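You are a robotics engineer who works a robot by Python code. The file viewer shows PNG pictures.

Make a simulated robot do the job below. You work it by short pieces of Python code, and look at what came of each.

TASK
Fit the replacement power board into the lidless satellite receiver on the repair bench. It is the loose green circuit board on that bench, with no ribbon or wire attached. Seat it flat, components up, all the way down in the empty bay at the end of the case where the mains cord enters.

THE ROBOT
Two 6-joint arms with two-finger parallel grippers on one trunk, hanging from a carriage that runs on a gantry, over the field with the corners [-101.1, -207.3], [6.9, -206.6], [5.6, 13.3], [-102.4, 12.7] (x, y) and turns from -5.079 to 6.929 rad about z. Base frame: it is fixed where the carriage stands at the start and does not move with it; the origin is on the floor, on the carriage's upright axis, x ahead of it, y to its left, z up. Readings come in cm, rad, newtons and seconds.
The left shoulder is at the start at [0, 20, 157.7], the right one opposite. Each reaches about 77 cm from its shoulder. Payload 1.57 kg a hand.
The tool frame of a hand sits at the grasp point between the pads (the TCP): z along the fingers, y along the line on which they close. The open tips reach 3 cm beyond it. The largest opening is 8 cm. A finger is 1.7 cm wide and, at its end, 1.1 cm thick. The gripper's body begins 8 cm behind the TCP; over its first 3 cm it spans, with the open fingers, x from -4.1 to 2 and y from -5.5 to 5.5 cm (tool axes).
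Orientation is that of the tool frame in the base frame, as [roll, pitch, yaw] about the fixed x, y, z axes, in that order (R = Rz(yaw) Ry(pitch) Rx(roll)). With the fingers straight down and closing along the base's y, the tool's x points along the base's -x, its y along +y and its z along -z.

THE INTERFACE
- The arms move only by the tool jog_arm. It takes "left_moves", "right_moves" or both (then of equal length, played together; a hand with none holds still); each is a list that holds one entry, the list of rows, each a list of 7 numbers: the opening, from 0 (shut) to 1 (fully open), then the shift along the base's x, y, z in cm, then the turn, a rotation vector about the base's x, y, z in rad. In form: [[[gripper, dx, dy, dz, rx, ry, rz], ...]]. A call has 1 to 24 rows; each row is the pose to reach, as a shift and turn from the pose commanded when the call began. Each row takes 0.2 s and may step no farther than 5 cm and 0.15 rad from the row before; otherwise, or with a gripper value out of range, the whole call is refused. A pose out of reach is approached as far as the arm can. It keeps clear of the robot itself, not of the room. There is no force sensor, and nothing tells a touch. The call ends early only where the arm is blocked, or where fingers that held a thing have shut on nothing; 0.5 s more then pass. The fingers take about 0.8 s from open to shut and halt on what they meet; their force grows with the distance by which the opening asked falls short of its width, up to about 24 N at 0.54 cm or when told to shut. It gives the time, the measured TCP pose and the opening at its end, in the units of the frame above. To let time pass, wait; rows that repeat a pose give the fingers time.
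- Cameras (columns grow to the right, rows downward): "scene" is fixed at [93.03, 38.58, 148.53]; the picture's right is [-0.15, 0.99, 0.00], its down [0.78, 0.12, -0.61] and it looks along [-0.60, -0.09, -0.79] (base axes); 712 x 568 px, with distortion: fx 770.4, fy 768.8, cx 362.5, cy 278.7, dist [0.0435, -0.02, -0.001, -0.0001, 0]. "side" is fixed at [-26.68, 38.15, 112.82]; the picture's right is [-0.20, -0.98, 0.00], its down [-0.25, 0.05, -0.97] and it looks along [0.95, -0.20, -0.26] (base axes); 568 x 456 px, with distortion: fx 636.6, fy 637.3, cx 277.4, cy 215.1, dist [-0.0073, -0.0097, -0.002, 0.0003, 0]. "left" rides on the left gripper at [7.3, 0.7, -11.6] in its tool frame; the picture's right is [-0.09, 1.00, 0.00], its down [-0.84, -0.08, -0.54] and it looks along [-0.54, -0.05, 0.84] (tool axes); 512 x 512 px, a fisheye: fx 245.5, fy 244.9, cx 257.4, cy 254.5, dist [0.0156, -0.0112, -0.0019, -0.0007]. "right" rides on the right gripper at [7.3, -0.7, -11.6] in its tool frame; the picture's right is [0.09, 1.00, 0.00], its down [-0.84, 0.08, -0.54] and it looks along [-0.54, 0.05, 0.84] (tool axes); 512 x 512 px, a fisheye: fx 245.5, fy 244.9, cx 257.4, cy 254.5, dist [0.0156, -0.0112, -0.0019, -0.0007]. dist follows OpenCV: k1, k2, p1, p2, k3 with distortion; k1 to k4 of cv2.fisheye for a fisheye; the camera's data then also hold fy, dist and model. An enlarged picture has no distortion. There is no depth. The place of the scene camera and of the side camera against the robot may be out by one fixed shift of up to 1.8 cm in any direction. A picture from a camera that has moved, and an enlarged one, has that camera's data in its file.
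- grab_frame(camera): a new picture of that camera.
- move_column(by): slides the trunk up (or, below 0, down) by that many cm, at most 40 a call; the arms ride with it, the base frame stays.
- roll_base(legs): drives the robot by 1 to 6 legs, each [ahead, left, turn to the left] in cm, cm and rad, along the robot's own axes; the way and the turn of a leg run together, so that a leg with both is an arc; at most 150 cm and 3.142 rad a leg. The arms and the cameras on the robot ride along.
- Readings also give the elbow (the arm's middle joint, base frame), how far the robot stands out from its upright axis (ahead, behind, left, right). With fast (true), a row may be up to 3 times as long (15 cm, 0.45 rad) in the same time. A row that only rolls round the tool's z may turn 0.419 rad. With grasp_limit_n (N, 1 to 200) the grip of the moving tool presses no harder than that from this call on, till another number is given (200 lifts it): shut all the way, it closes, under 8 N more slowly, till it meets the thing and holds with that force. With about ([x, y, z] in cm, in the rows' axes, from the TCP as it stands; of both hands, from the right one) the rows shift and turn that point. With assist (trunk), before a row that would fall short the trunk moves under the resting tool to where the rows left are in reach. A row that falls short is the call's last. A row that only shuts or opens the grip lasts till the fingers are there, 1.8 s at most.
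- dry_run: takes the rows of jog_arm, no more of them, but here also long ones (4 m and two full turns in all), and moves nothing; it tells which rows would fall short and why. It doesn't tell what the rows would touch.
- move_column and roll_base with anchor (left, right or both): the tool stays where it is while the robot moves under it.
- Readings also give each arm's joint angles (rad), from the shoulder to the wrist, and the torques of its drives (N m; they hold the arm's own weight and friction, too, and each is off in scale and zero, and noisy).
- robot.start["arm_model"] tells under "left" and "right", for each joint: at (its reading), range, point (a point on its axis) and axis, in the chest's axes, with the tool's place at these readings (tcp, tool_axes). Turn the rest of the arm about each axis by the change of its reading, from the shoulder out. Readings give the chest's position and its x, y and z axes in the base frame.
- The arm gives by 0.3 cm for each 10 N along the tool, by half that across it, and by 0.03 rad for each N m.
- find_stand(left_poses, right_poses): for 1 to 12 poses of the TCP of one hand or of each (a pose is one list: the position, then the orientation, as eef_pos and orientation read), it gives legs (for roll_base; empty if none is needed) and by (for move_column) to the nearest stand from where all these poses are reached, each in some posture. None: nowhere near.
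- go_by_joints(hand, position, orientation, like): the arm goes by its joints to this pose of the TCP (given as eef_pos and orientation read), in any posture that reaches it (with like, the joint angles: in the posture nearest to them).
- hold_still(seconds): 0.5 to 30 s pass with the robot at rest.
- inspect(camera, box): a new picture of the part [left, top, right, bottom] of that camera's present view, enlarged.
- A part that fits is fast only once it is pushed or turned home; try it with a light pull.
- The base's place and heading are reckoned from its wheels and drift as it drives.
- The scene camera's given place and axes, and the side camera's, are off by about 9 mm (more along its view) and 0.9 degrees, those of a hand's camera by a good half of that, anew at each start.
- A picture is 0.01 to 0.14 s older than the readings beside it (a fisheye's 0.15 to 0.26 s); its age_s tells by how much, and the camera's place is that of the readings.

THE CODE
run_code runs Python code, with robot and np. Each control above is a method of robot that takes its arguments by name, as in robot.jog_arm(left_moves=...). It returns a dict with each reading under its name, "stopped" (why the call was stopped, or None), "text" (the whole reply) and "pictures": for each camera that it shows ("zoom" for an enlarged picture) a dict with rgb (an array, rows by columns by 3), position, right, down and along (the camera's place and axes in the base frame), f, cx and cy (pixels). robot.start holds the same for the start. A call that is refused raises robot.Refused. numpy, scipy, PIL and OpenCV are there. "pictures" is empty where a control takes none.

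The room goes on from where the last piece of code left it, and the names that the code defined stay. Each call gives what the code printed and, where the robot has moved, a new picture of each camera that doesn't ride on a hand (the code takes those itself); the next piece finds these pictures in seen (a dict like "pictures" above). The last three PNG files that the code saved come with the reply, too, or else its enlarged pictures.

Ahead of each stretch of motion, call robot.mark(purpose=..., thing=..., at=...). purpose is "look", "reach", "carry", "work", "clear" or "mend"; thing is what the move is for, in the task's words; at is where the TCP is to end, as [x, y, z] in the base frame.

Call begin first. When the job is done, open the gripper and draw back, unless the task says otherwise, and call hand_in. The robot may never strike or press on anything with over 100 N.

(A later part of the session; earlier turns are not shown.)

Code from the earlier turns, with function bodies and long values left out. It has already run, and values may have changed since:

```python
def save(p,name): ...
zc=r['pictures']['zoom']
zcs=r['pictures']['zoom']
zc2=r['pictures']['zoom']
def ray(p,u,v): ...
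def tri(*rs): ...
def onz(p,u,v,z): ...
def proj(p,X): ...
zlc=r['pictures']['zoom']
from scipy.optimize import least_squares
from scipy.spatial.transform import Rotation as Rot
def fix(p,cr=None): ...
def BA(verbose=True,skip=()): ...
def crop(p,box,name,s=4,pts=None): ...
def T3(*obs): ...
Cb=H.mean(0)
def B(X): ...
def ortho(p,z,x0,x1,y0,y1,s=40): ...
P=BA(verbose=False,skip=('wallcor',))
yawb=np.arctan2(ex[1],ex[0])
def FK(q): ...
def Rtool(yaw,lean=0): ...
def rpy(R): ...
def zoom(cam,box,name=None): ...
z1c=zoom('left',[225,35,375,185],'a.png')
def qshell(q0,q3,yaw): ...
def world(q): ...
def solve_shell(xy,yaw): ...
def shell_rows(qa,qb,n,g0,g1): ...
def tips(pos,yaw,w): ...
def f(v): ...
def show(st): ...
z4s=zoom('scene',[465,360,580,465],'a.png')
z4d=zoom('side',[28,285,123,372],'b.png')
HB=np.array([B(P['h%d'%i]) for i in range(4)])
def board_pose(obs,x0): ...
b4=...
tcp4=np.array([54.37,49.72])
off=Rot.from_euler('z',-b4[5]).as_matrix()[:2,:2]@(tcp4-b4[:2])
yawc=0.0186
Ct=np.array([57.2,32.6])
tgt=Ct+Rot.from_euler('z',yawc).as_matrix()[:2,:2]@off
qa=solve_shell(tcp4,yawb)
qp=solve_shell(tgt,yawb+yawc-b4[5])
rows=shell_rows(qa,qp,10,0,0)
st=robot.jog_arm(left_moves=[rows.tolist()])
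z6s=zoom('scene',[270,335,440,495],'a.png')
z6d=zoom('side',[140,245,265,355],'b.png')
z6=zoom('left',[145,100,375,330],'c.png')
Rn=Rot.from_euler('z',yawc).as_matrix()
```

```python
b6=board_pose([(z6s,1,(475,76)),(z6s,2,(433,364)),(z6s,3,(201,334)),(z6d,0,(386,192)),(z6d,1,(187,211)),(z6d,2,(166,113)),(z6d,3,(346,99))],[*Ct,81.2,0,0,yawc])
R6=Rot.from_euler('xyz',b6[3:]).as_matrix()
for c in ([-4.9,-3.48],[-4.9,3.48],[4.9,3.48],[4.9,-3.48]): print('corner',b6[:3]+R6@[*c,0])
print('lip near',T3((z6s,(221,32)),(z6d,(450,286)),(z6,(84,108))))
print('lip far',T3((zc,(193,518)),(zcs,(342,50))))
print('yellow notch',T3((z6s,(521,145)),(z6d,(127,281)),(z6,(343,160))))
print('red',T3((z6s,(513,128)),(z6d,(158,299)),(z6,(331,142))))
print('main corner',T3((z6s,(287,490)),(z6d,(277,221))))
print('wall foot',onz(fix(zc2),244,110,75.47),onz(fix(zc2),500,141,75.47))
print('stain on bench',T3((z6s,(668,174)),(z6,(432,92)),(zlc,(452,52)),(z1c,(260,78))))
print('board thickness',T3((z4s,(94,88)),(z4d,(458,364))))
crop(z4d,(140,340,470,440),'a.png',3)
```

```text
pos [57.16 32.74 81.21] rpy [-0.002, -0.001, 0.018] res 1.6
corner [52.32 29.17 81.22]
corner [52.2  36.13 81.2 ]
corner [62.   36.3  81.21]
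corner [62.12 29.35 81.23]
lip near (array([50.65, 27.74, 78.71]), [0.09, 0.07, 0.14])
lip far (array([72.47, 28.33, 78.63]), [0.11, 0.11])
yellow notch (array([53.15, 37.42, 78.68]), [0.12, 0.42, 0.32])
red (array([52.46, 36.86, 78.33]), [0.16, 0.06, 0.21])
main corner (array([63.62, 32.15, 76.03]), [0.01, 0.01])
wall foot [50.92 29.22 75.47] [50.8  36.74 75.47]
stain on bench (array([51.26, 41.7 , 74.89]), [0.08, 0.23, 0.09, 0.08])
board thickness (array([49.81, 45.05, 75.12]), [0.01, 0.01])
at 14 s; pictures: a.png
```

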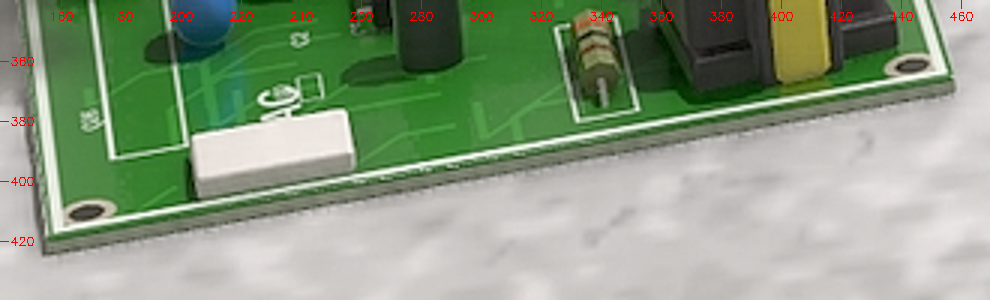

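```python
robot.mark(purpose='carry',thing='replacement power board',at=[57.6,33.0,79.5])
st=robot.move_column(by=-5.7);show(st)
z7s=zoom('scene',[270,335,440,495],'a.png');z7d=zoom('side',[140,245,265,355],'b.png');z7=zoom('left',[145,100,375,330],'c.png')
for i in range(4):
    X=np.array([*b6[:2],75.64])+R6@HB[i];print(i,proj(fix(z7s),X),proj(fix(z7d),X))
```

```text
None [57.51, 33.12, 79.66] [3.141, 0.001, -3.117] 2.83 [0.871, 0.777, 0.0, 0.103, 0.0, -0.881, -0.112] [0.23, 9.15, 0.22, 1.5, 0.16, -0.33, -0.16] [4.89, 12.98, 138.8]
0 [266.33 148.24] [390.84 351.47]
1 [472.27 173.29] [195.17 371.95]
2 [432.71 452.34] [174.42 261.05]
3 [213.15 423.35] [352.04 244.18]
at 16 s; pictures: scene, side, a.png, b.png, c.png
```

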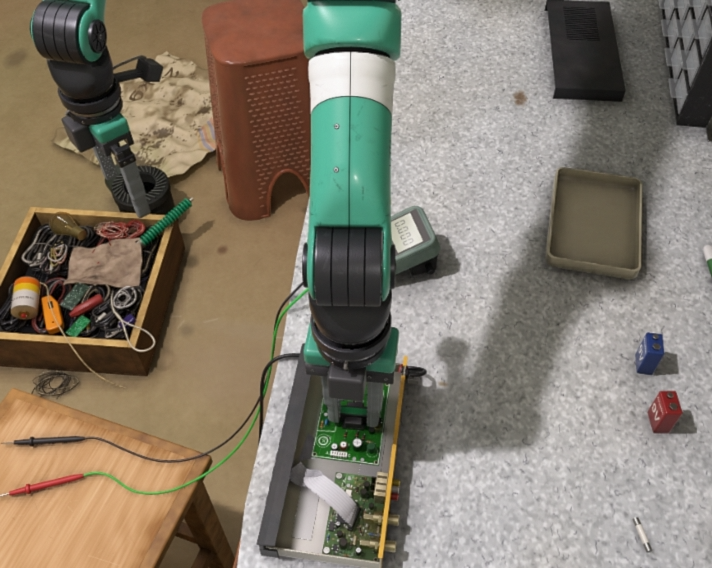

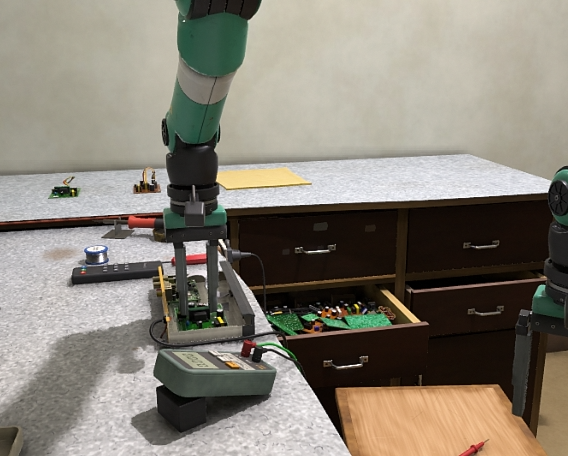

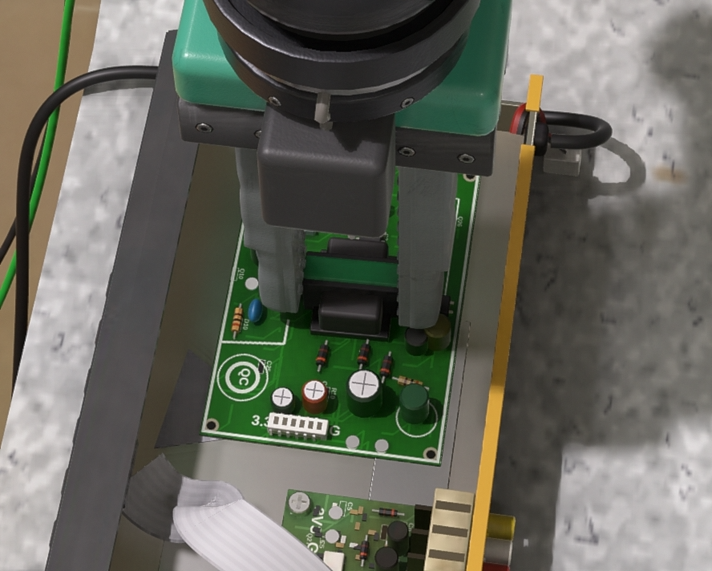

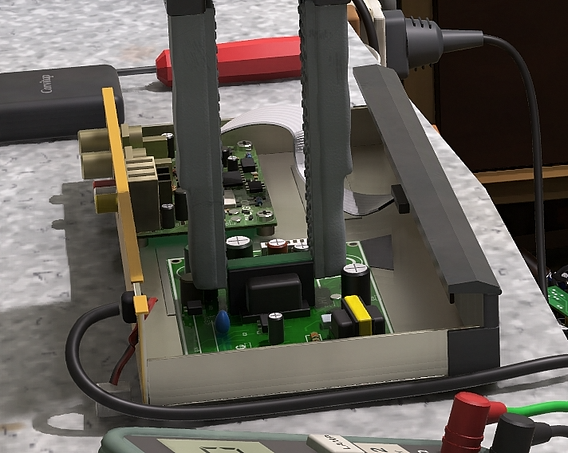

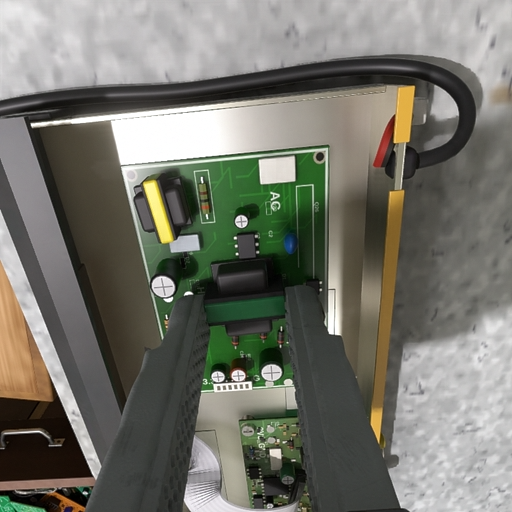

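```python
b7=board_pose([(z7s,1,(470,176)),(z7s,2,(430,454)),(z7s,3,(212,425)),(z7d,2,(177,262)),(z7d,3,(353,245)),(z7d,[-2.95,.42,.92],(276,315)),(z7d,[-1.1,-2.5,1.54],(356,269))],[*Ct,75.6,0,0,yawc])
if b7[2]<75.72 and np.abs(b7[3:5]).max()<0.02:
    robot.mark(purpose='clear',thing='replacement power board',at=[57.6,33.0,94.5])
    st=robot.jog_arm(left_moves=[[[0.52,0,0,0,0,0,0]]]);show(st)
    if st['left_grip_width']>3.6:
        st=robot.move_column(by=15);show(st)
    z8s=zoom('scene',[270,335,440,495],'a.png');z8d=zoom('side',[140,245,265,355],'b.png');z8=zoom('left',[180,90,330,240],'c.png')
```

```text
pos [57.21 32.68 75.6 ] rpy [-0.001, 0.002, 0.017] res 1.2
None [57.48, 33.13, 79.62] [3.139, 0.001, -3.117] 4.14 [0.871, 0.777, 0.0, 0.101, -0.002, -0.878, -0.11] [-0.15, 9.91, 0.25, 1.06, 0.15, -0.2, -0.1] [4.89, 12.98, 138.8]
None [57.45, 32.93, 94.46] [3.141, -0.001, -3.117] 4.15 [0.873, 0.771, 0.0, 0.106, 0.0, -0.88, -0.112] [0.11, 10.16, 0.24, 1.73, 0.13, -0.35, -0.13] [4.92, 12.85, 153.84]
at 18 s; pictures: scene, side, a.png, b.png, c.png
```

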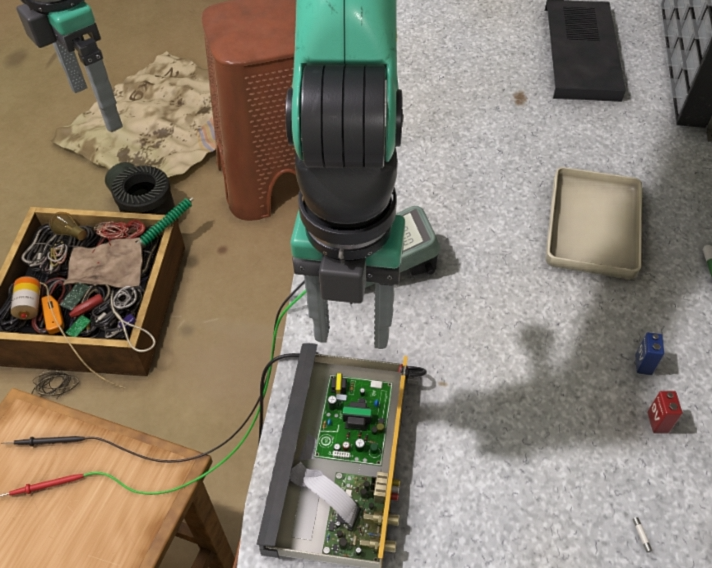

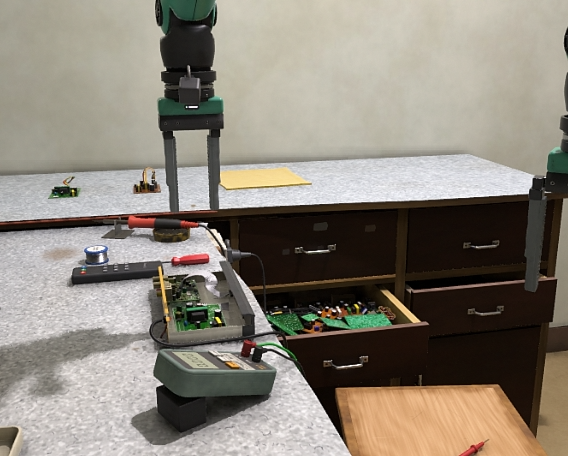

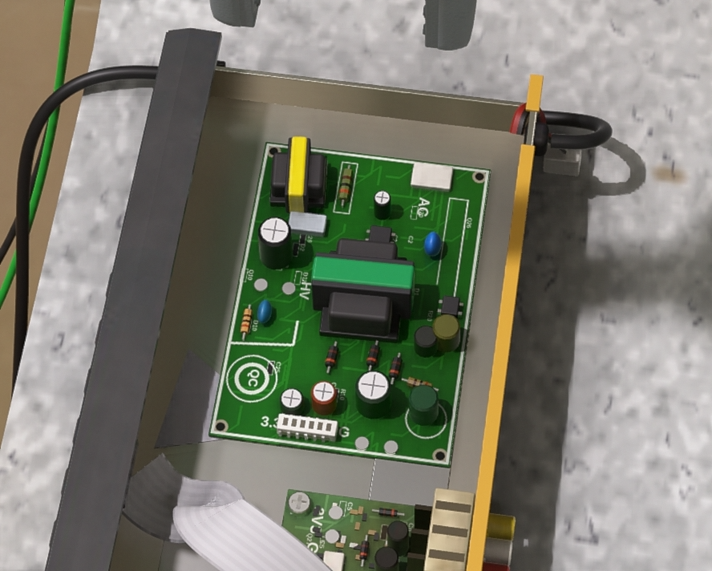

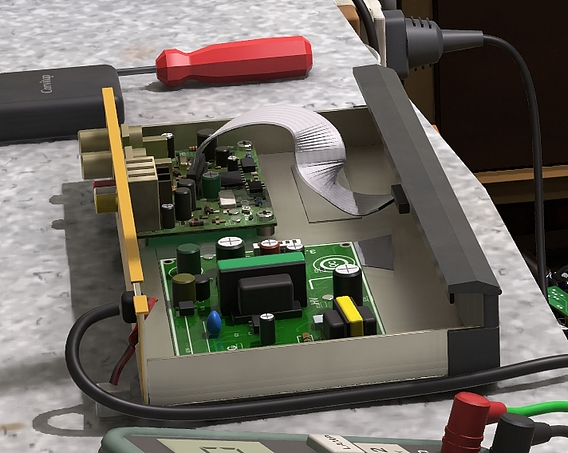

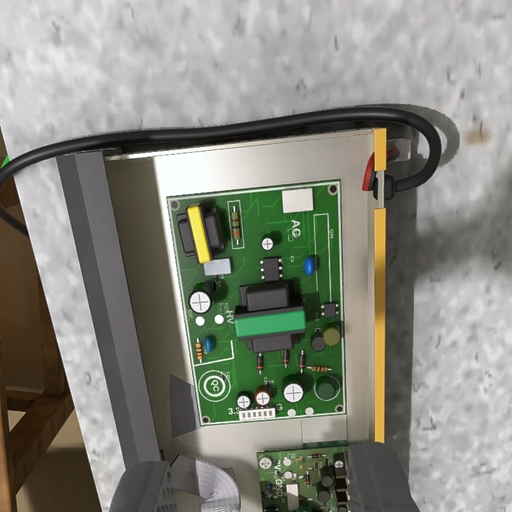

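```python
b8=board_pose([(z8s,0,(273,151)),(z8s,1,(479,177)),(z8s,2,(440,455)),(z8s,3,(221,426)),(z8d,2,(168,263)),(z8d,3,(346,246)),(z8d,[-2.95,.42,.92],(267,316)),(z8d,[-1.1,-2.5,1.54],(347,269))],[*Ct,75.6,0,0,yawc])
R8=Rot.from_euler('xyz',b8[3:]).as_matrix()
for c in ([-4.9,-3.48],[-4.9,3.48],[4.9,3.48],[4.9,-3.48]): print('corner',b8[:3]+R8@[*c,0])
print('case screw now',proj(fix(z8s),P['screw']),proj(fix(z8d),P['screw']))
```

```text
pos [57.2  32.96 75.6 ] rpy [-0.004, 0.003, 0.017] res 1.0
corner [52.36 29.4  75.63]
corner [52.24 36.36 75.6 ]
corner [62.04 36.53 75.57]
corner [62.16 29.57 75.6 ]
case screw now [299.09 502.52] [264.76 213.17]
at 18 s; pictures: none, as the robot has not moved
```

Request:
hand_in()

```text
Handed in.
```

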